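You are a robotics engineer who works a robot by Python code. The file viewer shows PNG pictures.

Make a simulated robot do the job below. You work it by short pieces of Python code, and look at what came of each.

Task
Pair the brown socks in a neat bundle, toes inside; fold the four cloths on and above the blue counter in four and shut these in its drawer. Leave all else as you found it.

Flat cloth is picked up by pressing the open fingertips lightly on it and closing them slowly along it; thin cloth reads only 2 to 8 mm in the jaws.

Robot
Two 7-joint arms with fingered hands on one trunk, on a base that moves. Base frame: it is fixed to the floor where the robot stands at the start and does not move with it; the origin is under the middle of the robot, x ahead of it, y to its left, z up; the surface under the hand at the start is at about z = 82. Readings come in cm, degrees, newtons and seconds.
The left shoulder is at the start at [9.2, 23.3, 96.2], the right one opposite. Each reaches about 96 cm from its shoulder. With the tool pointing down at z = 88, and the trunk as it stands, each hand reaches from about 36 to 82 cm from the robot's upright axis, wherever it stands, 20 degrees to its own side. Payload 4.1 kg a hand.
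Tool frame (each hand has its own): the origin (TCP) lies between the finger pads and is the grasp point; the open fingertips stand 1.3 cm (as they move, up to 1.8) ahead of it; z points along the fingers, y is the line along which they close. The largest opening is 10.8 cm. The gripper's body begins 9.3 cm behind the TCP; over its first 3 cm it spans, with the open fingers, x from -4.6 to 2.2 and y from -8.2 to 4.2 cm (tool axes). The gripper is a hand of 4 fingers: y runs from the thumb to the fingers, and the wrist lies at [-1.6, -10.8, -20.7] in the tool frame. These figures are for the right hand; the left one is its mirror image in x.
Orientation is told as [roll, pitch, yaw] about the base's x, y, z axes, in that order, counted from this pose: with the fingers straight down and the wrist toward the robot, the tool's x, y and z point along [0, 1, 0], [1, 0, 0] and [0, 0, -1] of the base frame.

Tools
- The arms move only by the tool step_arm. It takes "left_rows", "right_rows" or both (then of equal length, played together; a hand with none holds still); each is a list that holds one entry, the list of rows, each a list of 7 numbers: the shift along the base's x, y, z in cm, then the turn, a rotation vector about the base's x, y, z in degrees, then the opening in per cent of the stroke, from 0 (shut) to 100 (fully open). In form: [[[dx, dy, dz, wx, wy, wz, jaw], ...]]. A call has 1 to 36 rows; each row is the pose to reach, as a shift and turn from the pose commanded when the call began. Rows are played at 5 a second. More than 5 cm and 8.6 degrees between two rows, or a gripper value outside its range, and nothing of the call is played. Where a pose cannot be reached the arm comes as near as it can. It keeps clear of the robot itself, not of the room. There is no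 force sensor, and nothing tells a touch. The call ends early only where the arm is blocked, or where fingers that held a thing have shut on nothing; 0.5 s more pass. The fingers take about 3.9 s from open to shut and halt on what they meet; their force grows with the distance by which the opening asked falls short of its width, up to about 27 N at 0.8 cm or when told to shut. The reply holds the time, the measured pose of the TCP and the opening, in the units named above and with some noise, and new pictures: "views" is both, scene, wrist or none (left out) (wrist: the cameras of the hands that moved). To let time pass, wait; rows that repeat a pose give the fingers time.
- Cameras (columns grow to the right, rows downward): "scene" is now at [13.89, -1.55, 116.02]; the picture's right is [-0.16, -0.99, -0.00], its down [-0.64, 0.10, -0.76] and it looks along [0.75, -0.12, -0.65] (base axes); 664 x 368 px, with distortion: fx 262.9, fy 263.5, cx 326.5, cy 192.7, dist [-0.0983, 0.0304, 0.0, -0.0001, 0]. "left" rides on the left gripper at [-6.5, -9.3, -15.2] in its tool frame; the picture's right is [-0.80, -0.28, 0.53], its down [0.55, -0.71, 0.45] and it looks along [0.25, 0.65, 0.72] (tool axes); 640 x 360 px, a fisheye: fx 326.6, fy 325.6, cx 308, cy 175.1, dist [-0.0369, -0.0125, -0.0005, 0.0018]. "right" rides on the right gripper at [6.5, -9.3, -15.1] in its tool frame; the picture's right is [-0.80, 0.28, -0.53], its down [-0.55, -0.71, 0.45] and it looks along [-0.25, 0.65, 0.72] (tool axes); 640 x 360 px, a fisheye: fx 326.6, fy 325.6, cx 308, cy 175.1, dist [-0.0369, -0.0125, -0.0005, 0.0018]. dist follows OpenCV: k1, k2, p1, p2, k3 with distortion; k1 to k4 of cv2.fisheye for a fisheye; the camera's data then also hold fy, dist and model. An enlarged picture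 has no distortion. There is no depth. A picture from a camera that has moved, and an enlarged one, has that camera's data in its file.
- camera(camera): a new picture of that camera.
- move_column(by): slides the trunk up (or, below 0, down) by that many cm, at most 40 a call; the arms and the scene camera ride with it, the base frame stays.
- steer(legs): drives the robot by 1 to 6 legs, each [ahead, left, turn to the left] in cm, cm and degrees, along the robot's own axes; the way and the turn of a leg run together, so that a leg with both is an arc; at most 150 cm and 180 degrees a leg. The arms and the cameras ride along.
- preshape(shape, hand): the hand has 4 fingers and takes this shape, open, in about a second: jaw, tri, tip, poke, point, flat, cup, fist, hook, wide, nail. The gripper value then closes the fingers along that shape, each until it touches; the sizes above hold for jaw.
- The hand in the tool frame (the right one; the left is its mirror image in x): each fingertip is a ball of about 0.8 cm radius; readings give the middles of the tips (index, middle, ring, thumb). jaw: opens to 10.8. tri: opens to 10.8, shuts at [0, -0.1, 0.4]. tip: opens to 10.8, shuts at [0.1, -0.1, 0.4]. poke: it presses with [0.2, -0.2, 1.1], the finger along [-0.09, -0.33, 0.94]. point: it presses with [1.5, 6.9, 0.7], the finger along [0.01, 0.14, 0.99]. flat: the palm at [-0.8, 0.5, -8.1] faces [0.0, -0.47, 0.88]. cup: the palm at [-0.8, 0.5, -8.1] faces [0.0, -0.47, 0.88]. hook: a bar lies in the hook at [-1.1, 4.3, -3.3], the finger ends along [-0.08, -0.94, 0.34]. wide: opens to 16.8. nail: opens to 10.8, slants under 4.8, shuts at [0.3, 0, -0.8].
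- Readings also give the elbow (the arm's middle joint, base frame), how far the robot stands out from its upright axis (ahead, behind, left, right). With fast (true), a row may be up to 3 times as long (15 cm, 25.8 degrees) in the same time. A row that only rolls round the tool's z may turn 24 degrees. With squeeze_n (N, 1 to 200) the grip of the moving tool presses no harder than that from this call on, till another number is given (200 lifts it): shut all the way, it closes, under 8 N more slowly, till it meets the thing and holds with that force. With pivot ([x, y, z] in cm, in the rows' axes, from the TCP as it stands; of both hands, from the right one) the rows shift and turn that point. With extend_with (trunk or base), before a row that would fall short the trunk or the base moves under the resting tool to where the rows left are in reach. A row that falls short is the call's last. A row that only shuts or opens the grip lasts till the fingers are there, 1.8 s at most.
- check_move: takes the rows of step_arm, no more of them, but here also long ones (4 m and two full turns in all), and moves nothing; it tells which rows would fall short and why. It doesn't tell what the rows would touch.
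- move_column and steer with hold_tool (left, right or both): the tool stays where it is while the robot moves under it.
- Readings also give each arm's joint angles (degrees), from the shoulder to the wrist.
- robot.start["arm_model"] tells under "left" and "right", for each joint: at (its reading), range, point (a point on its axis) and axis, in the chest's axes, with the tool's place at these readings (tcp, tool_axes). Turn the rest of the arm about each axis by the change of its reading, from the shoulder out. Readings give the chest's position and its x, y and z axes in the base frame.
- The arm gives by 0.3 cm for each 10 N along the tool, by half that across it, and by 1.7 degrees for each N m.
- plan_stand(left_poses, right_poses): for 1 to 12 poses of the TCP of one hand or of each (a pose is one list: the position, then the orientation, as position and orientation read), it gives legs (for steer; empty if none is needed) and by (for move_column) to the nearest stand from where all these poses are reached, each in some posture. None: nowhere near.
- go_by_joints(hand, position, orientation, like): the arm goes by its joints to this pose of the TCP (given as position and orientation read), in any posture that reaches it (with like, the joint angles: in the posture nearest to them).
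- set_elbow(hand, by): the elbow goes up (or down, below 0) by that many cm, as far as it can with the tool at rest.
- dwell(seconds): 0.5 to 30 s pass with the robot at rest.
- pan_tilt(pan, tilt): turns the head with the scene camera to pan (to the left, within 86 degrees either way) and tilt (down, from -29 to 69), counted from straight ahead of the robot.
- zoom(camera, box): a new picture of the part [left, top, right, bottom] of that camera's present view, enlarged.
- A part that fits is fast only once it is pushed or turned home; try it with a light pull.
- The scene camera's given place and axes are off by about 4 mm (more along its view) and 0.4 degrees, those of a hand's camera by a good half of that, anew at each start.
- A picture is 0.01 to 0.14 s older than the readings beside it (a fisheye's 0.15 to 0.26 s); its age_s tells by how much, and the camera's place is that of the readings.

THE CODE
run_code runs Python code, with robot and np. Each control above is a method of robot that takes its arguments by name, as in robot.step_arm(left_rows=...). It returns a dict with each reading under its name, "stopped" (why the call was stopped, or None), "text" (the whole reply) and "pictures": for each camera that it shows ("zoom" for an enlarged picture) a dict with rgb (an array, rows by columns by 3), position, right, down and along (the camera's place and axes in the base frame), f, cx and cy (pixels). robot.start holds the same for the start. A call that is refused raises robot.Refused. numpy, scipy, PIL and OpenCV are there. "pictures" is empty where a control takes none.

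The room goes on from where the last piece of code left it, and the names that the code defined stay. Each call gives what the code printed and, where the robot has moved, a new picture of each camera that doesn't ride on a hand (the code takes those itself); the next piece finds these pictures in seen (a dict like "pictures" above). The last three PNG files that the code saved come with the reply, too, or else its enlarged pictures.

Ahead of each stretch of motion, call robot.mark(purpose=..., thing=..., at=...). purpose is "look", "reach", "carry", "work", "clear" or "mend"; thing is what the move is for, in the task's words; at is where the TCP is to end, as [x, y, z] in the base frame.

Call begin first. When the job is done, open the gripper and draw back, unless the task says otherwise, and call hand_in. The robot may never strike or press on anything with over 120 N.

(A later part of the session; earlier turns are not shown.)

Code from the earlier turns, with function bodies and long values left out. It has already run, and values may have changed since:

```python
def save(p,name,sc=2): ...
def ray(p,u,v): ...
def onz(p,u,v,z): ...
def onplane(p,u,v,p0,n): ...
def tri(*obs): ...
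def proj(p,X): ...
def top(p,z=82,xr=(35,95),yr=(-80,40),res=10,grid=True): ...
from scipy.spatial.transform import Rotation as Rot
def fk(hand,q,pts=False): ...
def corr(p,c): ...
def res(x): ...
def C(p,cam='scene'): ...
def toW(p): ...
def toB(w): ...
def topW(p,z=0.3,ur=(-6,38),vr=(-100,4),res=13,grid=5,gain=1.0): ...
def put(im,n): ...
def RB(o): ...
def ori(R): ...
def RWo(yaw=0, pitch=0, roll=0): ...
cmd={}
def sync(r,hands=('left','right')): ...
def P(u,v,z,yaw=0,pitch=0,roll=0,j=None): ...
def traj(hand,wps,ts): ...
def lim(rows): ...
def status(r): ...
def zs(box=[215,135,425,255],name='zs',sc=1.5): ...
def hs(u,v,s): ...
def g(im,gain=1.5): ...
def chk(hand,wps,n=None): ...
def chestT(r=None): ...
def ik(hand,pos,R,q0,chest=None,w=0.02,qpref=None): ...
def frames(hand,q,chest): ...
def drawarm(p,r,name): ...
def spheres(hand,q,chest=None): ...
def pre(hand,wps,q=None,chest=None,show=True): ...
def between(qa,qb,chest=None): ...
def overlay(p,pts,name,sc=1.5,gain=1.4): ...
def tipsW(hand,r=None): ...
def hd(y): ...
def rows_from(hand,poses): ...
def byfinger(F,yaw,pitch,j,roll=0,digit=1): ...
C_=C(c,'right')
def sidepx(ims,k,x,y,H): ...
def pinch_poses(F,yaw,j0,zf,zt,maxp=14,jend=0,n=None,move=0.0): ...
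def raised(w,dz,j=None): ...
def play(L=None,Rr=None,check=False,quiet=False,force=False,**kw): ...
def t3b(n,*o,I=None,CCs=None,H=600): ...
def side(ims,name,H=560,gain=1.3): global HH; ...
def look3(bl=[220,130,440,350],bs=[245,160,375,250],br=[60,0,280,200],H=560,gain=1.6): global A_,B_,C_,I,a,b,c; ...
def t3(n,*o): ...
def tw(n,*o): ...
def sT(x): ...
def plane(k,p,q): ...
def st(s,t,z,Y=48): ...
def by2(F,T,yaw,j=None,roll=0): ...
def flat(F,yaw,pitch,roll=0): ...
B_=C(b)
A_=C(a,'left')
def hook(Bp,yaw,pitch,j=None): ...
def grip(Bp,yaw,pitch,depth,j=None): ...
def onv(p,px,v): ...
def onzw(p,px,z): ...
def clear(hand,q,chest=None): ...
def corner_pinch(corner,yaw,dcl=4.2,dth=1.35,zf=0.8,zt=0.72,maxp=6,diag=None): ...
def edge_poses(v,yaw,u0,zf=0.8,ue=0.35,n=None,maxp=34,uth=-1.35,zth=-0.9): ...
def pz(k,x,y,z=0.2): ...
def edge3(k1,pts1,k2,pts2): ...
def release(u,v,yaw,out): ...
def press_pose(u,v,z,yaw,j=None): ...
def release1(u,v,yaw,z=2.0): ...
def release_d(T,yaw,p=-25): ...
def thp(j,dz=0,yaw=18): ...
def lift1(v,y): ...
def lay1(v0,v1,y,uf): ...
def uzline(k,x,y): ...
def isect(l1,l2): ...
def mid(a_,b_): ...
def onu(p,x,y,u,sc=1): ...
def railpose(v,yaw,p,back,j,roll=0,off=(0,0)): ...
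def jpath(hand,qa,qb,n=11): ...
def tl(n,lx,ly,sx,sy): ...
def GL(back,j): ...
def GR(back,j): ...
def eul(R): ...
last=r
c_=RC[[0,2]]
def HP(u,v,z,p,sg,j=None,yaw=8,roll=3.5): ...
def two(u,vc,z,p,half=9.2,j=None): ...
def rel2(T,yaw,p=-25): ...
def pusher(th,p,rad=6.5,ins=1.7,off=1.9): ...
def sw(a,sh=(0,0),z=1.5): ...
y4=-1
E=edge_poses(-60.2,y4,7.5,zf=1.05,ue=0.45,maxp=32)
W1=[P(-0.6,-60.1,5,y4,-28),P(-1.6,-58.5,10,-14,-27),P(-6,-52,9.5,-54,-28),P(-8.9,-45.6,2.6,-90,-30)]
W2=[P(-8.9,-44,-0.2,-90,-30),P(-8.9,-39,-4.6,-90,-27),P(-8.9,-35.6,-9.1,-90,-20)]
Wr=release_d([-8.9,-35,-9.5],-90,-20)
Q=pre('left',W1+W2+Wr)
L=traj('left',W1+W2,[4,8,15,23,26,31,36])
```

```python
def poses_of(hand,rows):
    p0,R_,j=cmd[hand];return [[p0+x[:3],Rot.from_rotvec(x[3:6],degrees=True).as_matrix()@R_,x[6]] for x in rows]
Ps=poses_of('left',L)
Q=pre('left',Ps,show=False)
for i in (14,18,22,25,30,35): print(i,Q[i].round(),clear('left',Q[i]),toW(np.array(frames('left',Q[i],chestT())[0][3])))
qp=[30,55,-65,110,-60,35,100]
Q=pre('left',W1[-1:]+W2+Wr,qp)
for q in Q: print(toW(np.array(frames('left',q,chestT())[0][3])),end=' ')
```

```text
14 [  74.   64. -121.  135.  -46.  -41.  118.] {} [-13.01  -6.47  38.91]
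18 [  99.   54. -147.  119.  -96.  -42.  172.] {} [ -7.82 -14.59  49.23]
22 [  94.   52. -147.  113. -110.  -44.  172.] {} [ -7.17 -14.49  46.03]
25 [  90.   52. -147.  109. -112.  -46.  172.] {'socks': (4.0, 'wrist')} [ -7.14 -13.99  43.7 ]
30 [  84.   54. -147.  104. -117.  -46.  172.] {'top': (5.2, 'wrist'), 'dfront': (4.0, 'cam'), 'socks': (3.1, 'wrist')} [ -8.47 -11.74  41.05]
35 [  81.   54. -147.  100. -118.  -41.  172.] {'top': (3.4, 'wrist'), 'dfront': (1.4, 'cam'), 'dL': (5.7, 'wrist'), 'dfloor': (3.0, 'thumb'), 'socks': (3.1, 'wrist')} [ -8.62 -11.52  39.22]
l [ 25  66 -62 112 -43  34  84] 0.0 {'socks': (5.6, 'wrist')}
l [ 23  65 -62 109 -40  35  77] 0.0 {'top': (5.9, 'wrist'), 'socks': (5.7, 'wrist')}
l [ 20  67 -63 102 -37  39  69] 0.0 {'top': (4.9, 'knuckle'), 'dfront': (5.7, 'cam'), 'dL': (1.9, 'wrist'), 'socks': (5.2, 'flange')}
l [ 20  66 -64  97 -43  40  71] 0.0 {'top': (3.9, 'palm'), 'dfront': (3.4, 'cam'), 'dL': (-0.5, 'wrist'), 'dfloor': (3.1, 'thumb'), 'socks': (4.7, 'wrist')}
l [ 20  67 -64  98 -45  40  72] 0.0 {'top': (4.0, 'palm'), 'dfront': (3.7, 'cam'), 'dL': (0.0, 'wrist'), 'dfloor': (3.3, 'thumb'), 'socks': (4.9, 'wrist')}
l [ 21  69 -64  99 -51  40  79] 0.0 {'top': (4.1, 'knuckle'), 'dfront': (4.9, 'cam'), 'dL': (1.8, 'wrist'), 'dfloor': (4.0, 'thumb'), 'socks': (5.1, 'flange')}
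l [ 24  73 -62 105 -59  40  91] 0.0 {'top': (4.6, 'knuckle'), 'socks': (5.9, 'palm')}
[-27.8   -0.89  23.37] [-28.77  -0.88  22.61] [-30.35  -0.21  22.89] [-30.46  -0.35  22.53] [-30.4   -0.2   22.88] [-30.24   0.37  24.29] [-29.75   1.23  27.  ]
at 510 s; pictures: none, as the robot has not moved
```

```python
W1=[P(-0.6,-60.1,5,y4,-28),P(-1.6,-58.5,10,-14,-27),P(-6,-52,9.5,-54,-26),P(-8.9,-45.8,2.8,-90,-26)]
robot.mark(purpose='carry',thing='folded green cloth into the drawer',at=list(toB([-8.9,-36,-9.2])))
r=play(L=traj('left',W1,[4,8,15,23]))
print(clear('left',last['left_joint angles']))
look3(bl=[220,160,480,360],bs=[240,235,360,335],br=[0,0,200,160],H=640,gain=1.6)
```

```text
left W [ -8.85 -45.82   2.81] rpy [  0.2  -25.9  -89.91] w 0.0 err [ 0.05 -0.02  0.01] elbowW [-20.8   -1.03  34.  ] q [54.3, 73.0, -101.4, 123.8, -1.0, 15.2, 46.0]
   tipsW [[-9.72, -46.6, 2.59], [-7.81, -46.61, 2.69], [-6.14, -45.93, 2.84], [-8.95, -45.23, 2.11]]
right W [  4.03 -85.07  12.55] rpy [ 0.1  -7.1  27.89] w 4.67 err [ 0.03 -0.07  0.05] elbowW [ -29.09 -117.97   39.2 ] q [42.8, 87.8, -65.0, 138.1, 34.3, -40.2, 58.3]
   tipsW [[6.44, -82.71, 12.61], [7.39, -84.32, 12.53], [8.1, -85.96, 12.85], [1.41, -86.75, 11.82]]
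t 517.3 stopped None chest [-48.52 -57.51  38.12]
{}
at 518 s; pictures: scene, a.png
```

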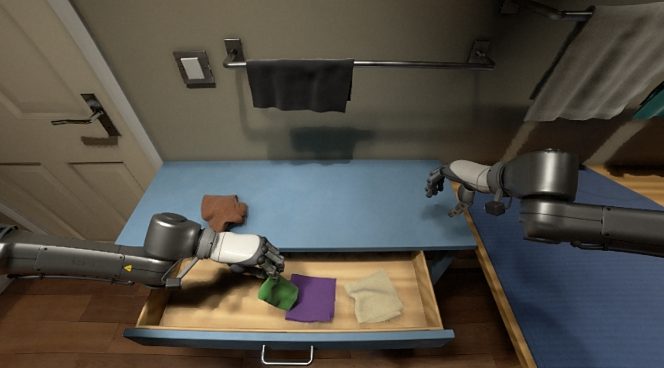

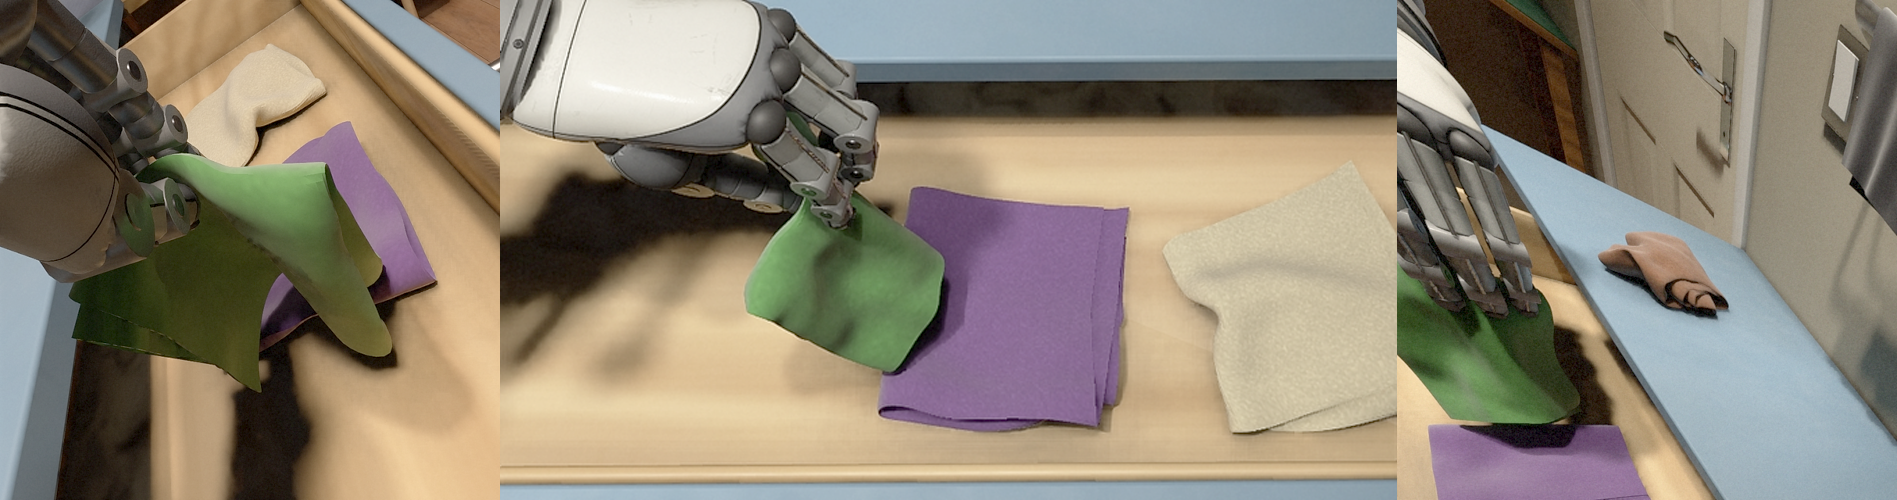

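```python
t3('outer tip',(0,378,280),(1,895,372));t3('inner tip',(0,385,354),(1,880,368)) 
for pe in (-18,-12):
    W2=[P(-8.9,-43.2,0.0,-90,-26),P(-8.9,-38.8,-4.6,-90,-22),P(-8.9,-35.6,-9.1,-90,pe)]
    L=traj('left',W2,[4,10,16]);Ps=poses_of('left',L);Q=pre('left',Ps,show=False)
    for i in (3,9,12,15): print(i,Q[i].round(),clear('left',Q[i]),toW(np.array(frames('left',Q[i],chestT())[0][3])))
```

```text
outer tip [-12.66 -47.98  -9.7 ] [0.18, 0.18]
inner tip [-11.1  -46.69 -13.02] [0.43, 0.43]
3 [  52.   73. -102.  119.    1.   20.   41.] {} [-21.53  -0.57  33.13]
9 [  50.   73. -104.  113.   -1.   23.   40.] {'top': (4.9, 'knuckle'), 'dL': (5.8, 'wrist'), 'socks': (5.0, 'wrist')} [-22.36  -0.23  32.47]
12 [  49.   73. -105.  109.   -2.   24.   39.] {'top': (4.1, 'knuckle'), 'dfront': (5.0, 'cam'), 'dL': (3.6, 'wrist'), 'dfloor': (4.9, 'thumb'), 'socks': (4.1, 'wrist')} [-22.46  -0.33  31.73]
15 [  48.   72. -106.  107.   -3.   24.   38.] {'top': (4.0, 'palm'), 'dfront': (3.8, 'cam'), 'dL': (2.2, 'wrist'), 'dfloor': (3.2, 'thumb'), 'socks': (3.9, 'wrist')} [-22.44  -0.48  31.11]
3 [  52.   73. -102.  119.    1.   20.   41.] {} [-21.53  -0.57  33.13]
9 [  50.   73. -104.  113.   -1.   23.   40.] {'top': (4.9, 'knuckle'), 'dL': (5.8, 'wrist'), 'socks': (5.0, 'wrist')} [-22.37  -0.23  32.47]
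12 [  50.   73. -106.  110.   -7.   21.   44.] {'top': (4.1, 'knuckle'), 'dfront': (5.6, 'cam'), 'dL': (4.3, 'wrist'), 'dfloor': (5.2, 'thumb'), 'socks': (4.5, 'wrist')} [-22.11  -0.44  32.11]
15 [  50.   72. -107.  108.  -14.   19.   51.] {'top': (4.1, 'knuckle'), 'dfront': (4.9, 'cam'), 'dL': (3.5, 'wrist'), 'dfloor': (3.7, 'thumb'), 'socks': (4.3, 'wrist')} [-21.59  -0.77  31.9 ]
at 518 s; pictures: none, as the robot has not moved
```

```python
W2=[P(-8.9,-43.2,0.0,-90,-26),P(-8.9,-39.0,-4.8,-90,-21)]
r=play(L=traj('left',W2,[4,10]))
print(clear('left',last['left_joint angles']))
look3(bl=[220,160,480,360],bs=[225,240,345,335],br=[0,0,200,160],H=640,gain=1.6)
```

```text
left W [ -8.9  -39.03  -4.83] rpy [ -0.   -21.1  -89.81] w 0.0 err [ 0.   -0.03 -0.03] elbowW [-22.51  -0.27  32.4 ] q [49.2, 73.5, -103.8, 113.5, -3.0, 21.7, 41.1]
   tipsW [[-9.76, -39.79, -5.11], [-7.85, -39.8, -5.02], [-6.19, -39.14, -4.81], [-9.0, -38.39, -5.47]]
right W [  4.03 -85.05  12.56] rpy [ 0.1  -7.1  27.89] w 4.67 err [ 0.03 -0.05  0.06] elbowW [ -29.09 -117.97   39.2 ] q [42.8, 87.8, -65.0, 138.1, 34.3, -40.2, 58.3]
   tipsW [[6.44, -82.69, 12.62], [7.39, -84.3, 12.54], [8.11, -85.94, 12.86], [1.42, -86.73, 11.83]]
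t 520.7 stopped None chest [-48.52 -57.49  38.12]
{'top': (5.0, 'knuckle'), 'dL': (5.9, 'wrist'), 'socks': (5.3, 'wrist')}
at 521 s; pictures: scene, a.png
```

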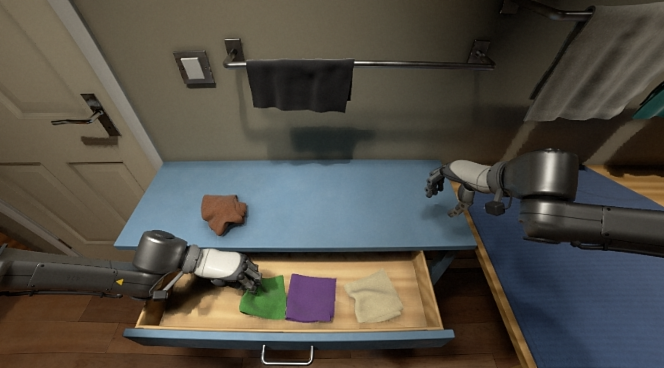

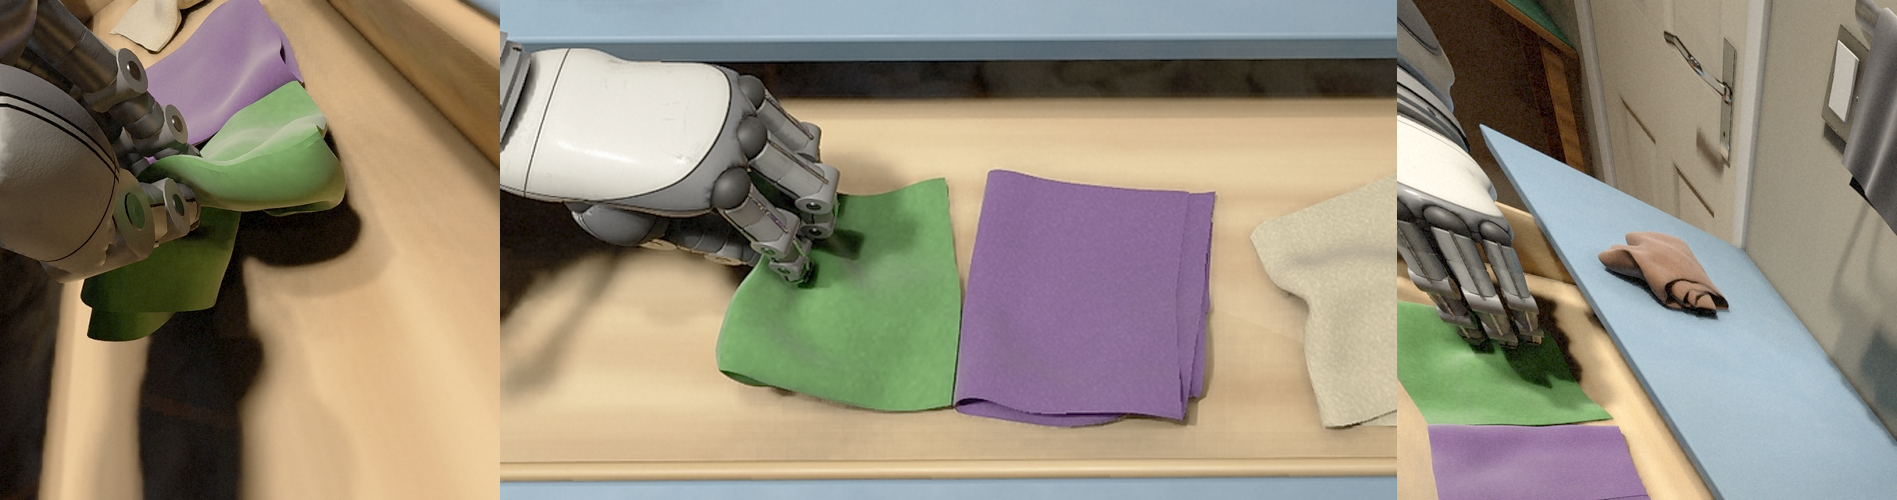

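```python
r=play(L=traj('left',[P(-8.9,-36.4,-9.15,-90,-15)],[7]))
print(clear('left',last['left_joint angles']))
look3(bl=[220,160,480,360],bs=[215,250,325,335],br=[0,0,200,160],H=640,gain=1.6)
```

```text
left W [ -8.91 -36.46  -9.11] rpy [  0.1  -15.1  -89.81] w 0.0 err [-0.01 -0.06  0.04] elbowW [-21.79  -0.87  31.6 ] q [49.8, 71.6, -107.5, 109.0, -5.3, 19.7, 41.6]
   tipsW [[-9.78, -37.19, -9.47], [-7.82, -37.35, -9.27], [-6.2, -36.57, -9.1], [-9.01, -35.75, -9.68]]
right W [  4.01 -85.07  12.56] rpy [ 0.1  -7.2  27.89] w 4.67 err [ 0.01 -0.07  0.06] elbowW [ -29.09 -117.97   39.2 ] q [42.8, 87.8, -65.0, 138.1, 34.3, -40.2, 58.3]
   tipsW [[6.42, -82.71, 12.63], [7.37, -84.32, 12.54], [8.08, -85.96, 12.87], [1.4, -86.74, 11.83]]
t 522.6 stopped None chest [-48.56 -57.52  38.13]
{'top': (4.2, 'knuckle'), 'dfront': (4.3, 'cam'), 'dL': (3.4, 'wrist'), 'dfloor': (3.6, 'thumb'), 'socks': (4.1, 'wrist')}
at 523 s; pictures: scene, a.png
```

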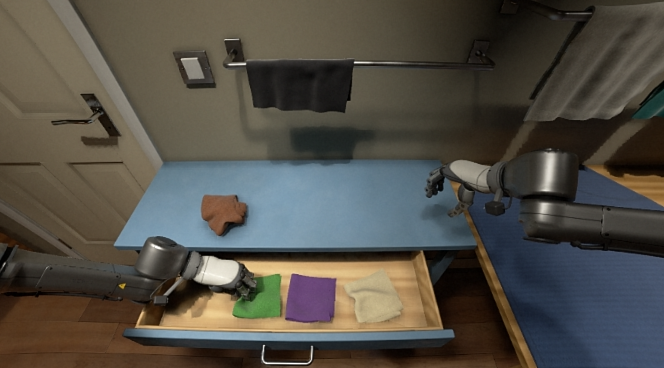

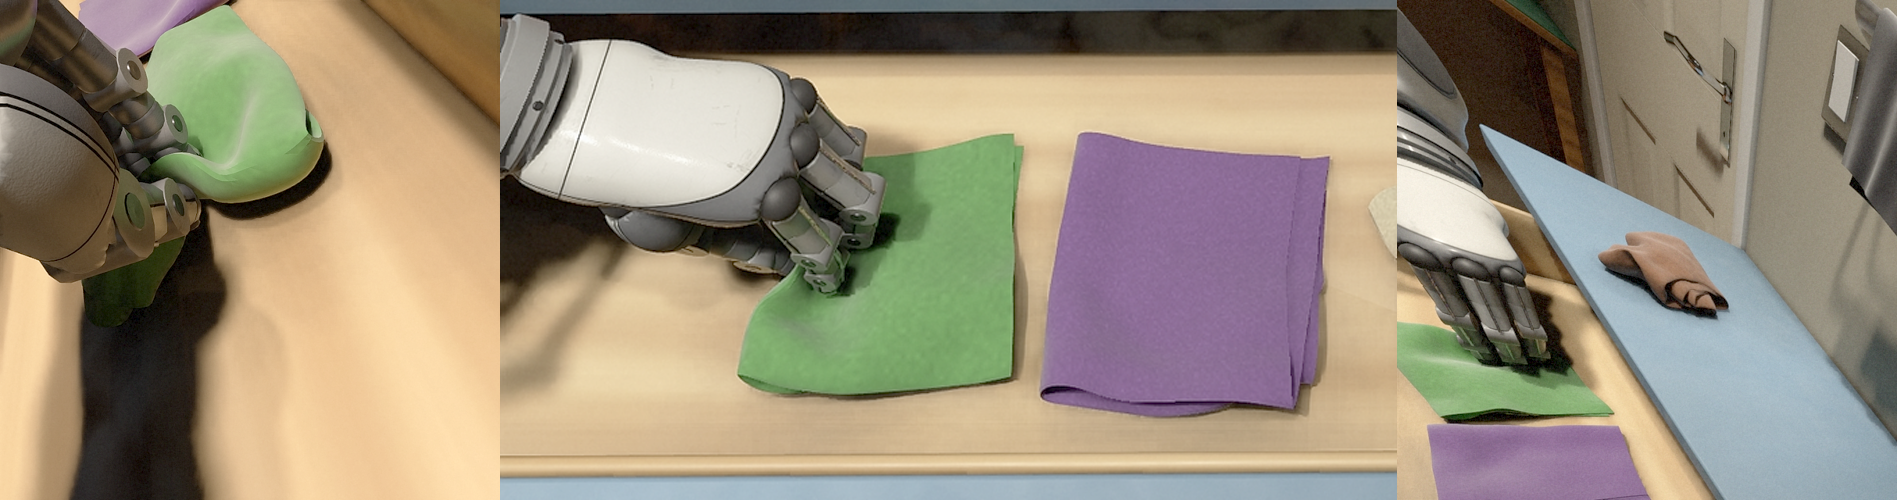

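```python
Wr=release_d([-8.9,-35.75,-9.5],-90,-15)+[P(-7,-37,7,-78,-4,j=52)]
L=traj('left',Wr,[4,9,13,19]);Ps=poses_of('left',L);Q=pre('left',Ps,show=False)
for i in (3,6,8,12,15,18): print(i,Q[i].round(),clear('left',Q[i]))
robot.mark(purpose='clear',thing='folded green cloth',at=list(Wr[-1][0]))
r=play(L=L)
look3(bl=[300,100,540,360],bs=[215,255,410,335],br=[0,0,200,200],H=640,gain=1.4)
```

```text
3 [  51.   71. -108.  108.   -8.   20.   45.] {'top': (4.1, 'knuckle'), 'dfront': (4.6, 'cam'), 'dL': (3.4, 'wrist'), 'dfloor': (3.6, 'thumb'), 'socks': (4.0, 'wrist')}
6 [  52.   72. -109.  108.  -13.   19.   50.] {'top': (4.1, 'knuckle'), 'dfront': (5.2, 'cam'), 'dL': (3.8, 'wrist'), 'dfloor': (3.9, 'thumb'), 'socks': (4.5, 'wrist')}
8 [  53.   73. -109.  108.  -19.   18.   56.] {'top': (4.1, 'knuckle'), 'dfront': (5.6, 'cam'), 'dL': (4.2, 'wrist'), 'dfloor': (4.1, 'thumb'), 'socks': (4.9, 'wrist')}
12 [  59.   76. -110.  111.  -35.   19.   75.] {'top': (4.4, 'knuckle'), 'socks': (5.9, 'palm')}
15 [  65.   80. -108.  117.  -47.   19.   96.] {'socks': (5.8, 'knuckle')}
18 [  73.   83. -105.  122.  -59.   20.  120.] {'socks': (5.4, 'tcp')}
left W [ -7.02 -37.02   7.02] rpy [ -0.1   -4.2  -77.81] w 5.55 err [-0.02 -0.02  0.02] elbowW [-20.37  -2.2   49.1 ] q [93.4, 80.6, -137.5, 130.5, -10.4, 4.0, 70.9]
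   tipsW [[-7.01, -40.67, 6.78], [-5.31, -40.32, 6.87], [-3.51, -39.83, 7.29], [-7.39, -33.49, 6.5]]
right W [  4.03 -85.06  12.56] rpy [ 0.1  -7.1  27.89] w 4.67 err [ 0.03 -0.06  0.06] elbowW [ -29.09 -117.97   39.2 ] q [42.8, 87.8, -65.0, 138.1, 34.3, -40.2, 58.3]
   tipsW [[6.44, -82.7, 12.62], [7.39, -84.31, 12.54], [8.1, -85.95, 12.86], [1.42, -86.74, 11.83]]
t 526.9 stopped None chest [-48.53 -57.5   38.12]
at 527 s; pictures: scene, a.png
```

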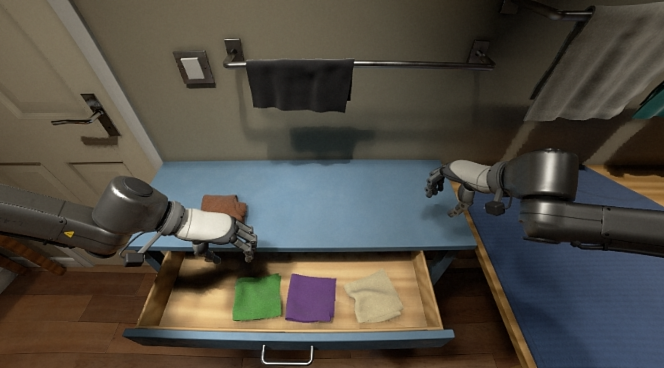

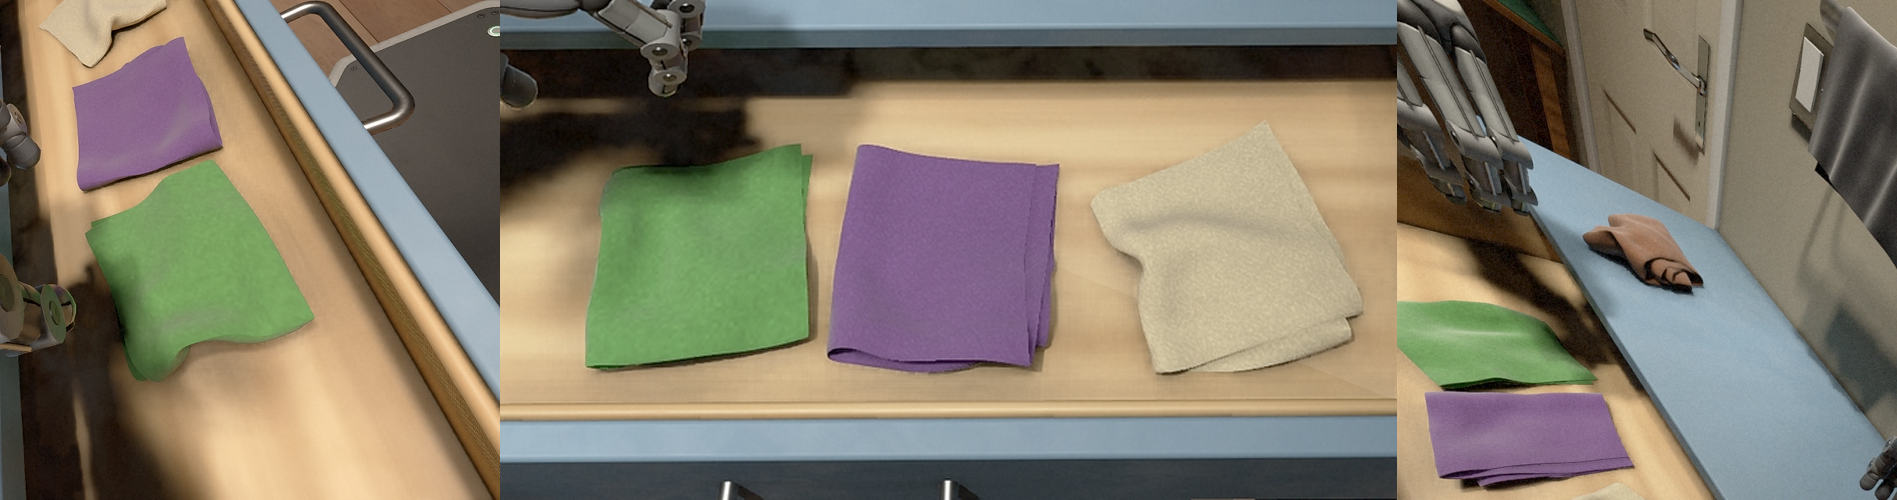

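```python
look3(bl=[0,60,110,200],bs=[235,45,365,125],br=[170,0,300,110],H=640,gain=2.0)
```

```text
at 527 s; pictures: a.png
```

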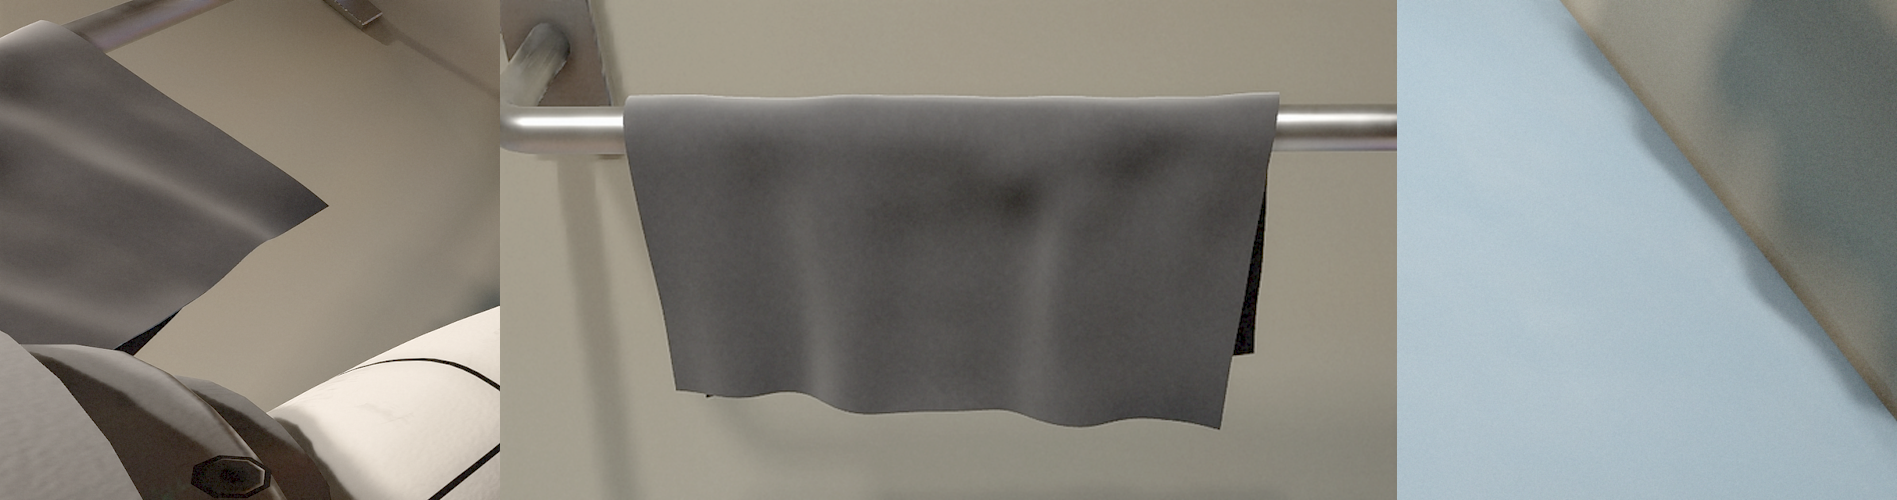

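```python
look3(bl=[0,60,110,200],bs=[235,45,365,125],br=[130,0,230,110],H=640,gain=2.0)
```

```text
at 527 s; pictures: a.png
```

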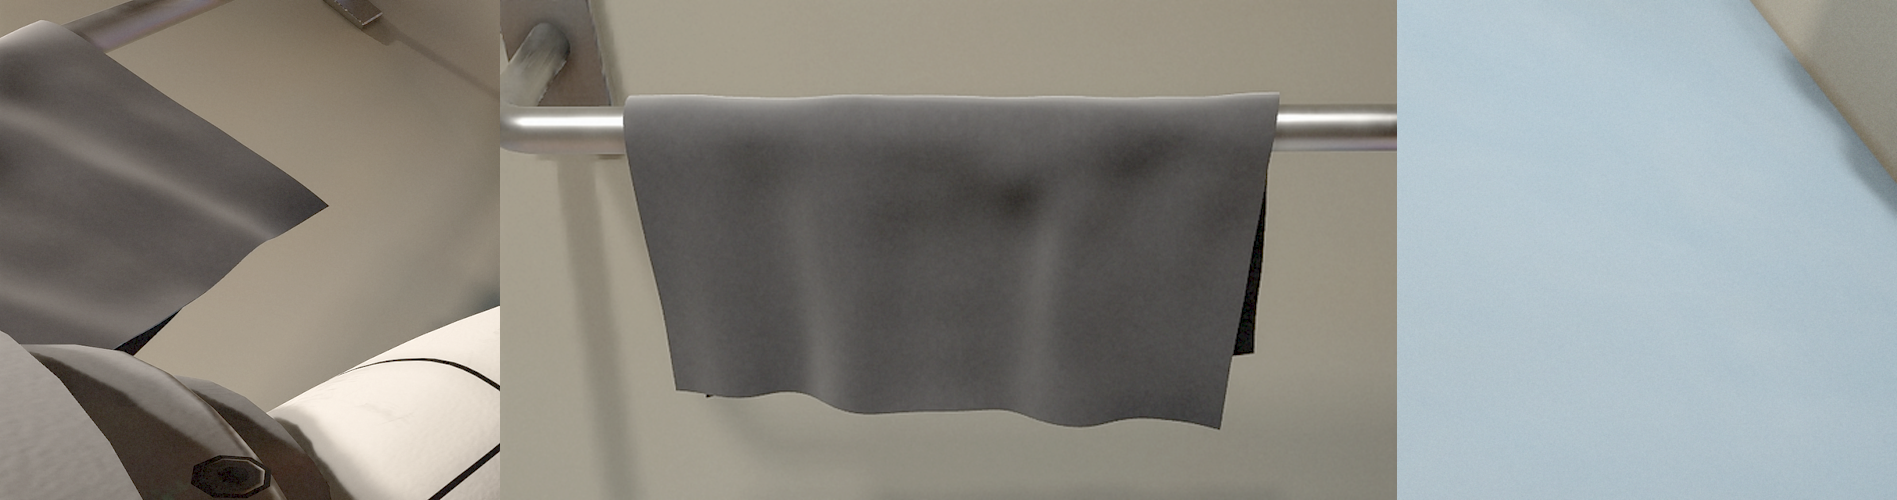

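```python
gl,gr=-42.9,-61.3
def GL(back,j): return railpose(gl,-8,8,back,j,-4)
def GR(back,j): return railpose(gr,8,-40,back,j,3)
WL=[P(-2,-38,21,-52,-4,j=48),P(9,-41,38,-22,0,j=45),P(19.5,-42.7,43.5,-9,5,j=45),GL(6,45)]
WR=[P(8,-76,26,16,-18,j=45),P(12,-66,38,9,-33,j=45),P(17,-62,41,8,-39),GR(6,45)]
ts=[7,15,21,25]
L=traj('left',WL,ts);Rr=traj('right',WR,ts)
QL=pre('left',poses_of('left',L)+[GL(0,40)],show=False);QR=pre('right',poses_of('right',Rr)+[GR(0,40)],show=False)
for i in (3,6,10,14,20,24,25): print(i,QL[i].round(),clear('left',QL[i]),QR[i].round(),clear('right',QR[i]),between(QL[i],QR[i]))
play(L=L,Rr=Rr,check=True)
```

```text
3 [ 111.   82. -147.  133.  -19.    1.   96.] {} [ 50.  83. -61. 142.  33. -54.  69.] {} (36.5, 'knuckle', 'cam')
6 [ 128.   81. -146.  127.  -62.    9.  162.] {} [ 58.  75. -58. 144.  33. -69.  76.] {} (30.7, 'knuckle', 'cam')
10 [ 141.   76. -147.  119.  -50.   20.  172.] {} [ 67.  64. -57. 143.  31. -84.  81.] {} (24.6, 'knuckle', 'cam')
14 [ 145.   66. -147.  104.  -34.   30.  172.] {} [ 74.  54. -58. 138.  25. -92.  83.] {} (18.7, 'cam', 'cam')
20 [ 139.   50. -147.   77.  -20.   46.  172.] {'rail': (5.7, 'tcp'), 'hang': (5.0, 'tcp')} [ 77.  47. -60. 127.  18. -89.  81.] {'hang': (5.8, 'tcp')} (16.4, 'knuckle', 'knuckle')
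24 [ 131.   44. -147.   62.  -13.   51.  172.] {'wall': (1.6, 'knuckle'), 'rail': (4.4, 'tcp'), 'hang': (3.6, 'tcp'), 'brkL': (5.4, 'tcp')} [ 78.  45. -61. 120.  17. -85.  77.] {'rail': (4.3, 'tcp'), 'hang': (3.4, 'tcp')} (15.1, 'cam', 'knuckle')
25 [ 129.   46. -147.   70.  -14.   42.  172.] {'wall': (2.4, 'knuckle'), 'rail': (-1.4, 'tcp'), 'hang': (-1.0, 'tcp'), 'brkL': (3.2, 'tcp')} [ 75.  43. -64. 113.  11. -78.  78.] {'rail': (-1.7, 'tcp'), 'hang': (-1.0, 'tcp')} (15.0, 'knuckle', 'knuckle')
[(2.8, 4.56), (2.92, 2.85)] ['left hand would fall short: row 9, 10, 11, 12, 13, 14, 15, 16, 17, 18, 19, 20, 21, 22, 23, 24, 25 (row 9: joint 3, 7 at its end (1 is at the shoulder); short by 0.8 cm and 2.0 degrees; another posture of the arm reaches the last pose; with extend_with the robot looks for a place from which the rows are in reach)']
at 527 s; pictures: scene
```

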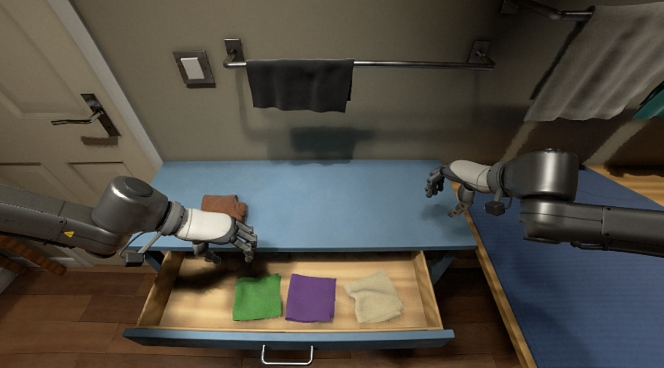

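```python
tg=P(14,-42.5,44,-10,0,j=45);qt=pre('left',[tg],[100,50,-70,110,50,-85,80])[0]
jpath('left',last['left_joint angles'],qt)
QL=pre('left',[GL(6,45),GL(0,40),GL(6,0)],qt);QR=pre('right',[GR(6,45),GR(0,40),GR(6,0)]);print([between(a_,b_) for a_,b_ in zip(QL,QR)])
```

```text
l [100  66 -65 115  83 -83  64] 0.0 {}
0.0 [ -7.3 -36.9   7.2] {'socks': (5.7, 'tcp')} (42.5, 'knuckle', 'knuckle')
0.1 [  0.5 -38.2  10.4] {'socks': (4.6, 'tcp')} (39.4, 'knuckle', 'knuckle')
0.2 [  7.1 -39.   14.4] {} (38.1, 'knuckle', 'knuckle')
0.3 [ 12.5 -39.5  18.9] {} (38.4, 'knuckle', 'knuckle')
0.4 [ 16.5 -39.7  23.5] {'rail': (5.3, 'knuckle'), 'hang': (3.7, 'knuckle'), 'brkL': (5.9, 'knuckle')} (40.0, 'knuckle', 'knuckle')
0.5 [ 19.1 -39.9  27.8] {'rail': (1.5, 'knuckle'), 'hang': (1.2, 'knuckle'), 'brkL': (2.9, 'knuckle')} (42.1, 'cam', 'knuckle')
0.6 [ 20.4 -40.   31.8] {'rail': (2.2, 'knuckle'), 'hang': (1.0, 'tcp'), 'brkL': (2.5, 'tcp')} (42.3, 'cam', 'cam')
0.7 [ 20.4 -40.4  35.4] {'rail': (0.7, 'tcp'), 'hang': (1.0, 'tcp'), 'brkL': (1.7, 'tcp')} (42.9, 'cam', 'cam')
0.8 [ 19.3 -40.9  38.5] {'rail': (2.9, 'tcp'), 'hang': (2.2, 'tcp'), 'brkL': (3.4, 'tcp')} (43.8, 'cam', 'cam')
0.9 [ 17.1 -41.7  41.3] {'hang': (5.4, 'tcp')} (45.0, 'cam', 'cam')
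1.0 [ 14.  -42.5  44. ] {} (45.3, 'tcp', 'knuckle')
l [100  51 -68  82  88 -81  48] 0.0 {'wall': (2.5, 'knuckle'), 'rail': (4.3, 'tcp'), 'hang': (3.5, 'tcp'), 'brkL': (5.5, 'tcp')}
l [ 95  54 -70  90  85 -77  53] 0.0 {'wall': (3.3, 'knuckle'), 'rail': (-1.7, 'tcp'), 'hang': (-1.0, 'tcp'), 'brkL': (3.3, 'tcp')}
l [100  51 -68  82  88 -81  48] 0.0 {'wall': (2.5, 'knuckle'), 'rail': (4.3, 'tcp'), 'hang': (3.5, 'tcp'), 'brkL': (5.5, 'tcp')}
r [ 79  45 -62 120  17 -84  78] 0.0 {'rail': (4.3, 'tcp'), 'hang': (3.4, 'tcp')}
r [ 75  44 -65 113  12 -77  79] 0.0 {'rail': (-1.7, 'tcp'), 'hang': (-1.0, 'tcp')}
r [ 79  45 -62 120  17 -84  78] 0.0 {'rail': (4.3, 'tcp'), 'hang': (3.4, 'tcp')}
[(13.3, 'cam', 'knuckle'), (12.9, 'cam', 'palm'), (13.3, 'cam', 'knuckle')]
at 527 s; pictures: none, as the robot has not moved
```

```python
WL=[P(-1,-42,14,-50,-12,j=48),P(6,-43,28,-22,-10,j=45),P(12,-42.8,40,-11,-2,j=45),P(19.5,-42.8,43.8,-9,5),GL(6,45)]
WR=[P(8,-78,22,18,-15,j=45),P(12,-70,33,10,-28,j=45),P(15,-64,39.5,8,-36),P(18,-61.7,41.3,8,-39),GR(6,45)]
ts=[6,13,19,24,28]
L=traj('left',WL,ts);Rr=traj('right',WR,ts)
QL=pre('left',poses_of('left',L),show=False);QR=pre('right',poses_of('right',Rr),show=False)
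for i in (1,3,5,9,12,15,18,21,23,27): print(i,QL[i].round(),clear('left',QL[i]),QR[i].round(),clear('right',QR[i]),between(QL[i],QR[i]))
play(L=L,Rr=Rr,check=True)
```

```text
1 [  90.   81. -132.  132.   -7.   -2.   73.] {'socks': (5.1, 'tcp')} [ 45.  86. -64. 139.  34. -45.  62.] {} (39.5, 'knuckle', 'cam')
3 [  88.   81. -126.  135.  -12.  -11.   88.] {} [ 49.  82. -62. 141.  33. -53.  68.] {} (34.9, 'knuckle', 'cam')
5 [  91.   81. -124.  138.   -6.  -22.   92.] {} [ 54.  77. -60. 141.  33. -62.  73.] {} (31.0, 'knuckle', 'cam')
9 [ 102.   79. -119.  144.   20.  -39.   92.] {} [ 62.  68. -58. 141.  29. -76.  79.] {} (24.6, 'cam', 'cam')
12 [ 114.   77. -116.  143.   40.  -47.   92.] {} [ 67.  61. -58. 139.  27. -84.  81.] {} (17.3, 'cam', 'cam')
15 [ 122.   75. -110.  136.   64.  -52.   84.] {} [ 72.  55. -58. 136.  24. -89.  82.] {} (12.2, 'cam', 'cam')
18 [ 127.   70. -106.  124.   84.  -57.   73.] {} [ 76.  50. -59. 132.  21. -91.  82.] {} (10.9, 'cam', 'cam')
21 [ 127.   64. -104.  109.   96.  -60.   61.] {} [ 77.  47. -59. 128.  20. -90.  81.] {'hang': (5.9, 'tcp')} (12.4, 'cam', 'cam')
23 [ 126.   59. -104.   99.  102.  -62.   54.] {'hang': (5.7, 'tcp')} [ 78.  46. -60. 125.  18. -88.  80.] {'hang': (5.2, 'tcp')} (13.6, 'cam', 'palm')
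27 [ 122.   52. -105.   81.  111.  -60.   44.] {'wall': (2.5, 'knuckle'), 'rail': (4.3, 'tcp'), 'hang': (3.5, 'tcp'), 'brkL': (5.5, 'tcp')} [ 78.  45. -61. 120.  17. -85.  77.] {'rail': (4.3, 'tcp'), 'hang': (3.4, 'tcp')} (13.3, 'cam', 'knuckle')
[(2.46, 5.94), (2.52, 2.6)] ['every row is in reach']
at 527 s; pictures: scene
```

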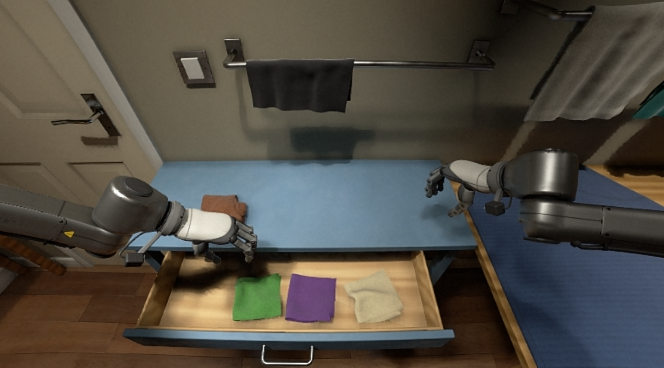

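```python
robot.mark(purpose='reach',thing='black cloth on the rail',at=list(GL(0,40)[0]))
r=play(L=L,Rr=Rr)
print(clear('left',last['left_joint angles']),clear('right',last['right_joint angles']))
look3(bl=[200,100,520,360],bs=[215,0,385,120],br=[140,100,420,340],gain=1.9)
```

```text
left W [ 25.8  -42.89  42.24] rpy [-5.2   8.1  -8.11] w 4.94 err [ 0.07  0.01 -0.1 ] elbowW [-12.24 -21.8   64.7 ] q [125.4, 51.5, -110.8, 82.1, 115.3, -57.0, 42.8]
   tipsW [[28.82, -44.18, 41.41], [29.05, -42.43, 41.34], [29.41, -40.53, 41.51], [22.63, -42.25, 42.39]]
right W [ 20.75 -61.47  40.87] rpy [ -3.4  -39.8   10.09] w 4.67 err [-0.02 -0.17 -0.04] elbowW [ -5.42 -98.02  40.7 ] q [80.6, 46.8, -64.2, 121.5, 17.3, -84.7, 80.8]
   tipsW [[23.27, -60.07, 42.63], [23.64, -61.91, 42.69], [23.6, -63.7, 42.97], [18.61, -62.14, 38.6]]
t 533.7 stopped None chest [-48.32 -57.47  38.17]
{'wall': (2.8, 'knuckle'), 'rail': (4.3, 'tcp'), 'hang': (3.6, 'tcp'), 'brkL': (5.6, 'tcp')} {'rail': (4.7, 'tcp'), 'hang': (3.8, 'tcp')}
at 534 s; pictures: scene, a.png
```

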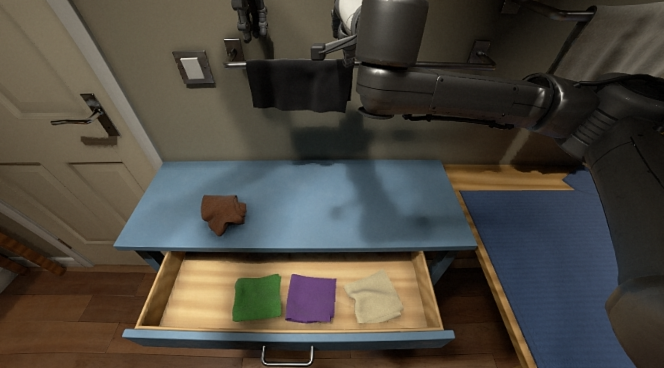

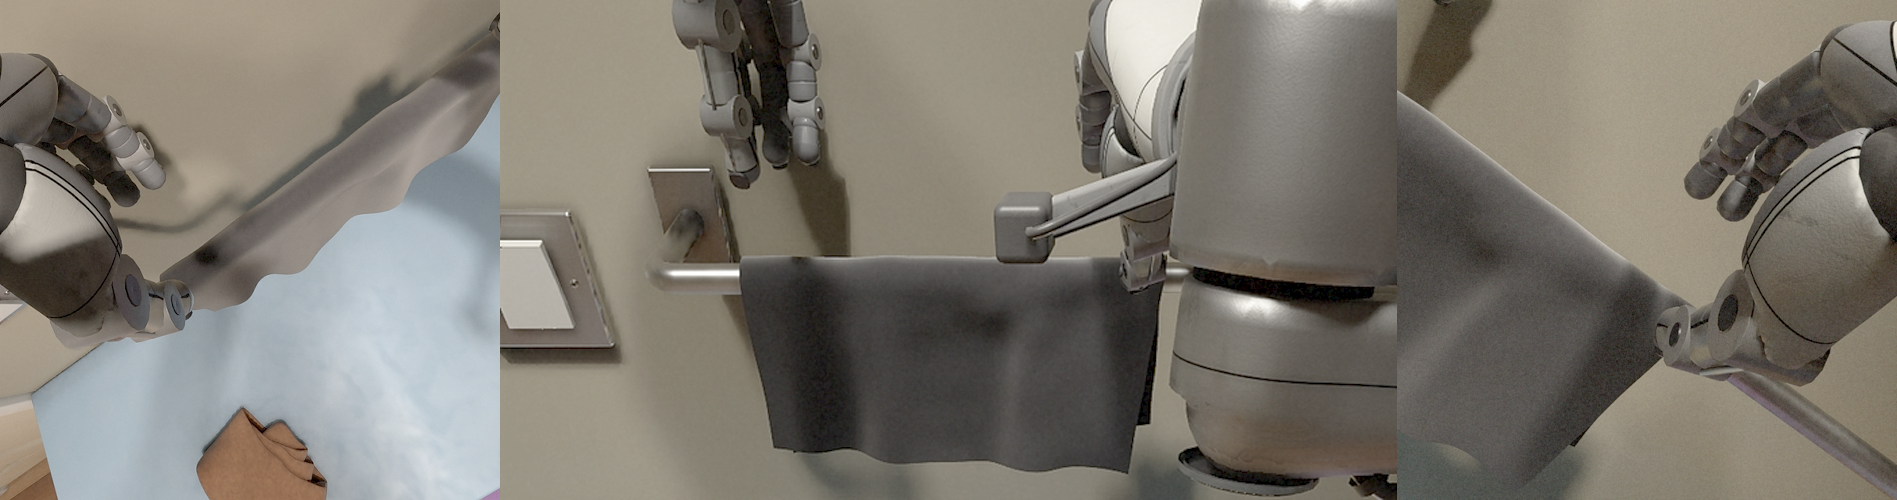

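```python
L=traj('left',[GL(-0.3,36),GL(-0.3,11)],[8,14]);Rr=traj('right',[GR(-0.3,36),GR(-0.3,11)],[8,14])
r=play(L=L,Rr=Rr,squeeze_n=6,quiet=True)
for h in ('left','right'): print(r[h+'_gripper_width'],np.linalg.norm(tipsW(h)[:,[0,2]]-c_,axis=1))
robot.mark(purpose='work',thing='pinch the black cloth up off the rail',at=list(GL(6,0)[0]))
bs=[-0.3,-0.1,0.1,0.3,0.5,0.7,0.87,1.0]
r=play(L=rows_from('left',[GL(b_,0) for b_ in bs]),Rr=rows_from('right',[GR(b_,0) for b_ in bs]),quiet=True)
for h in ('left','right'): print(r[h+'_gripper_width'],np.linalg.norm(tipsW(h)[:,[0,2]]-c_,axis=1))
look3(bl=[240,150,420,320],bs=[215,0,385,120],br=[200,150,380,320],gain=1.9)
```

```text
2.13 [1.63 1.84 1.73 1.67]
2.13 [1.53 1.72 1.75 1.72]
1.86 [1.63 2.05 2.06 1.71]
1.79 [1.51 1.94 1.93 1.72]
at 543 s; pictures: scene, a.png
```

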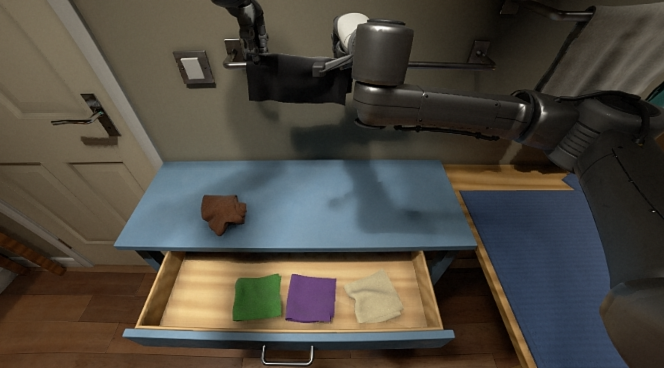

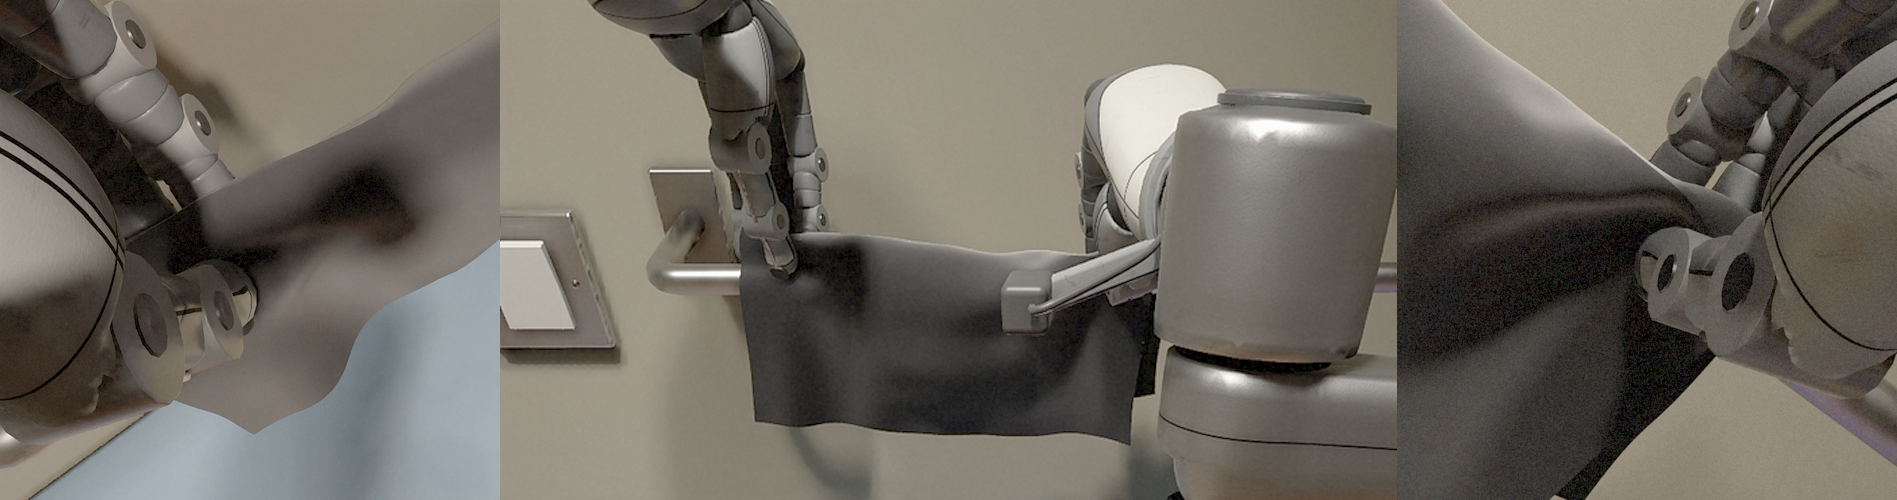

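```python
bs=[1.08,1.15,1.22,1.3,1.37,1.44,1.5,1.56]
r=play(L=rows_from('left',[GL(b_,0) for b_ in bs]),Rr=rows_from('right',[GR(b_,0) for b_ in bs]),squeeze_n=8,quiet=True)
for h in ('left','right'): print(r[h+'_gripper_width'],np.linalg.norm(tipsW(h)[:,[0,2]]-c_,axis=1),np.linalg.norm(tipsW(h)[:3]-tipsW(h)[3],axis=1)-1.6)
look3(bl=[240,150,420,320],bs=[215,0,385,120],br=[200,150,380,320],gain=1.9)
```

```text
0.68 [1.74 1.89 1.91 1.9 ] [0.08 0.42 1.58]
0.53 [1.68 1.76 1.89 1.86] [0.   0.34 1.6 ]
at 546 s; pictures: scene, a.png
```

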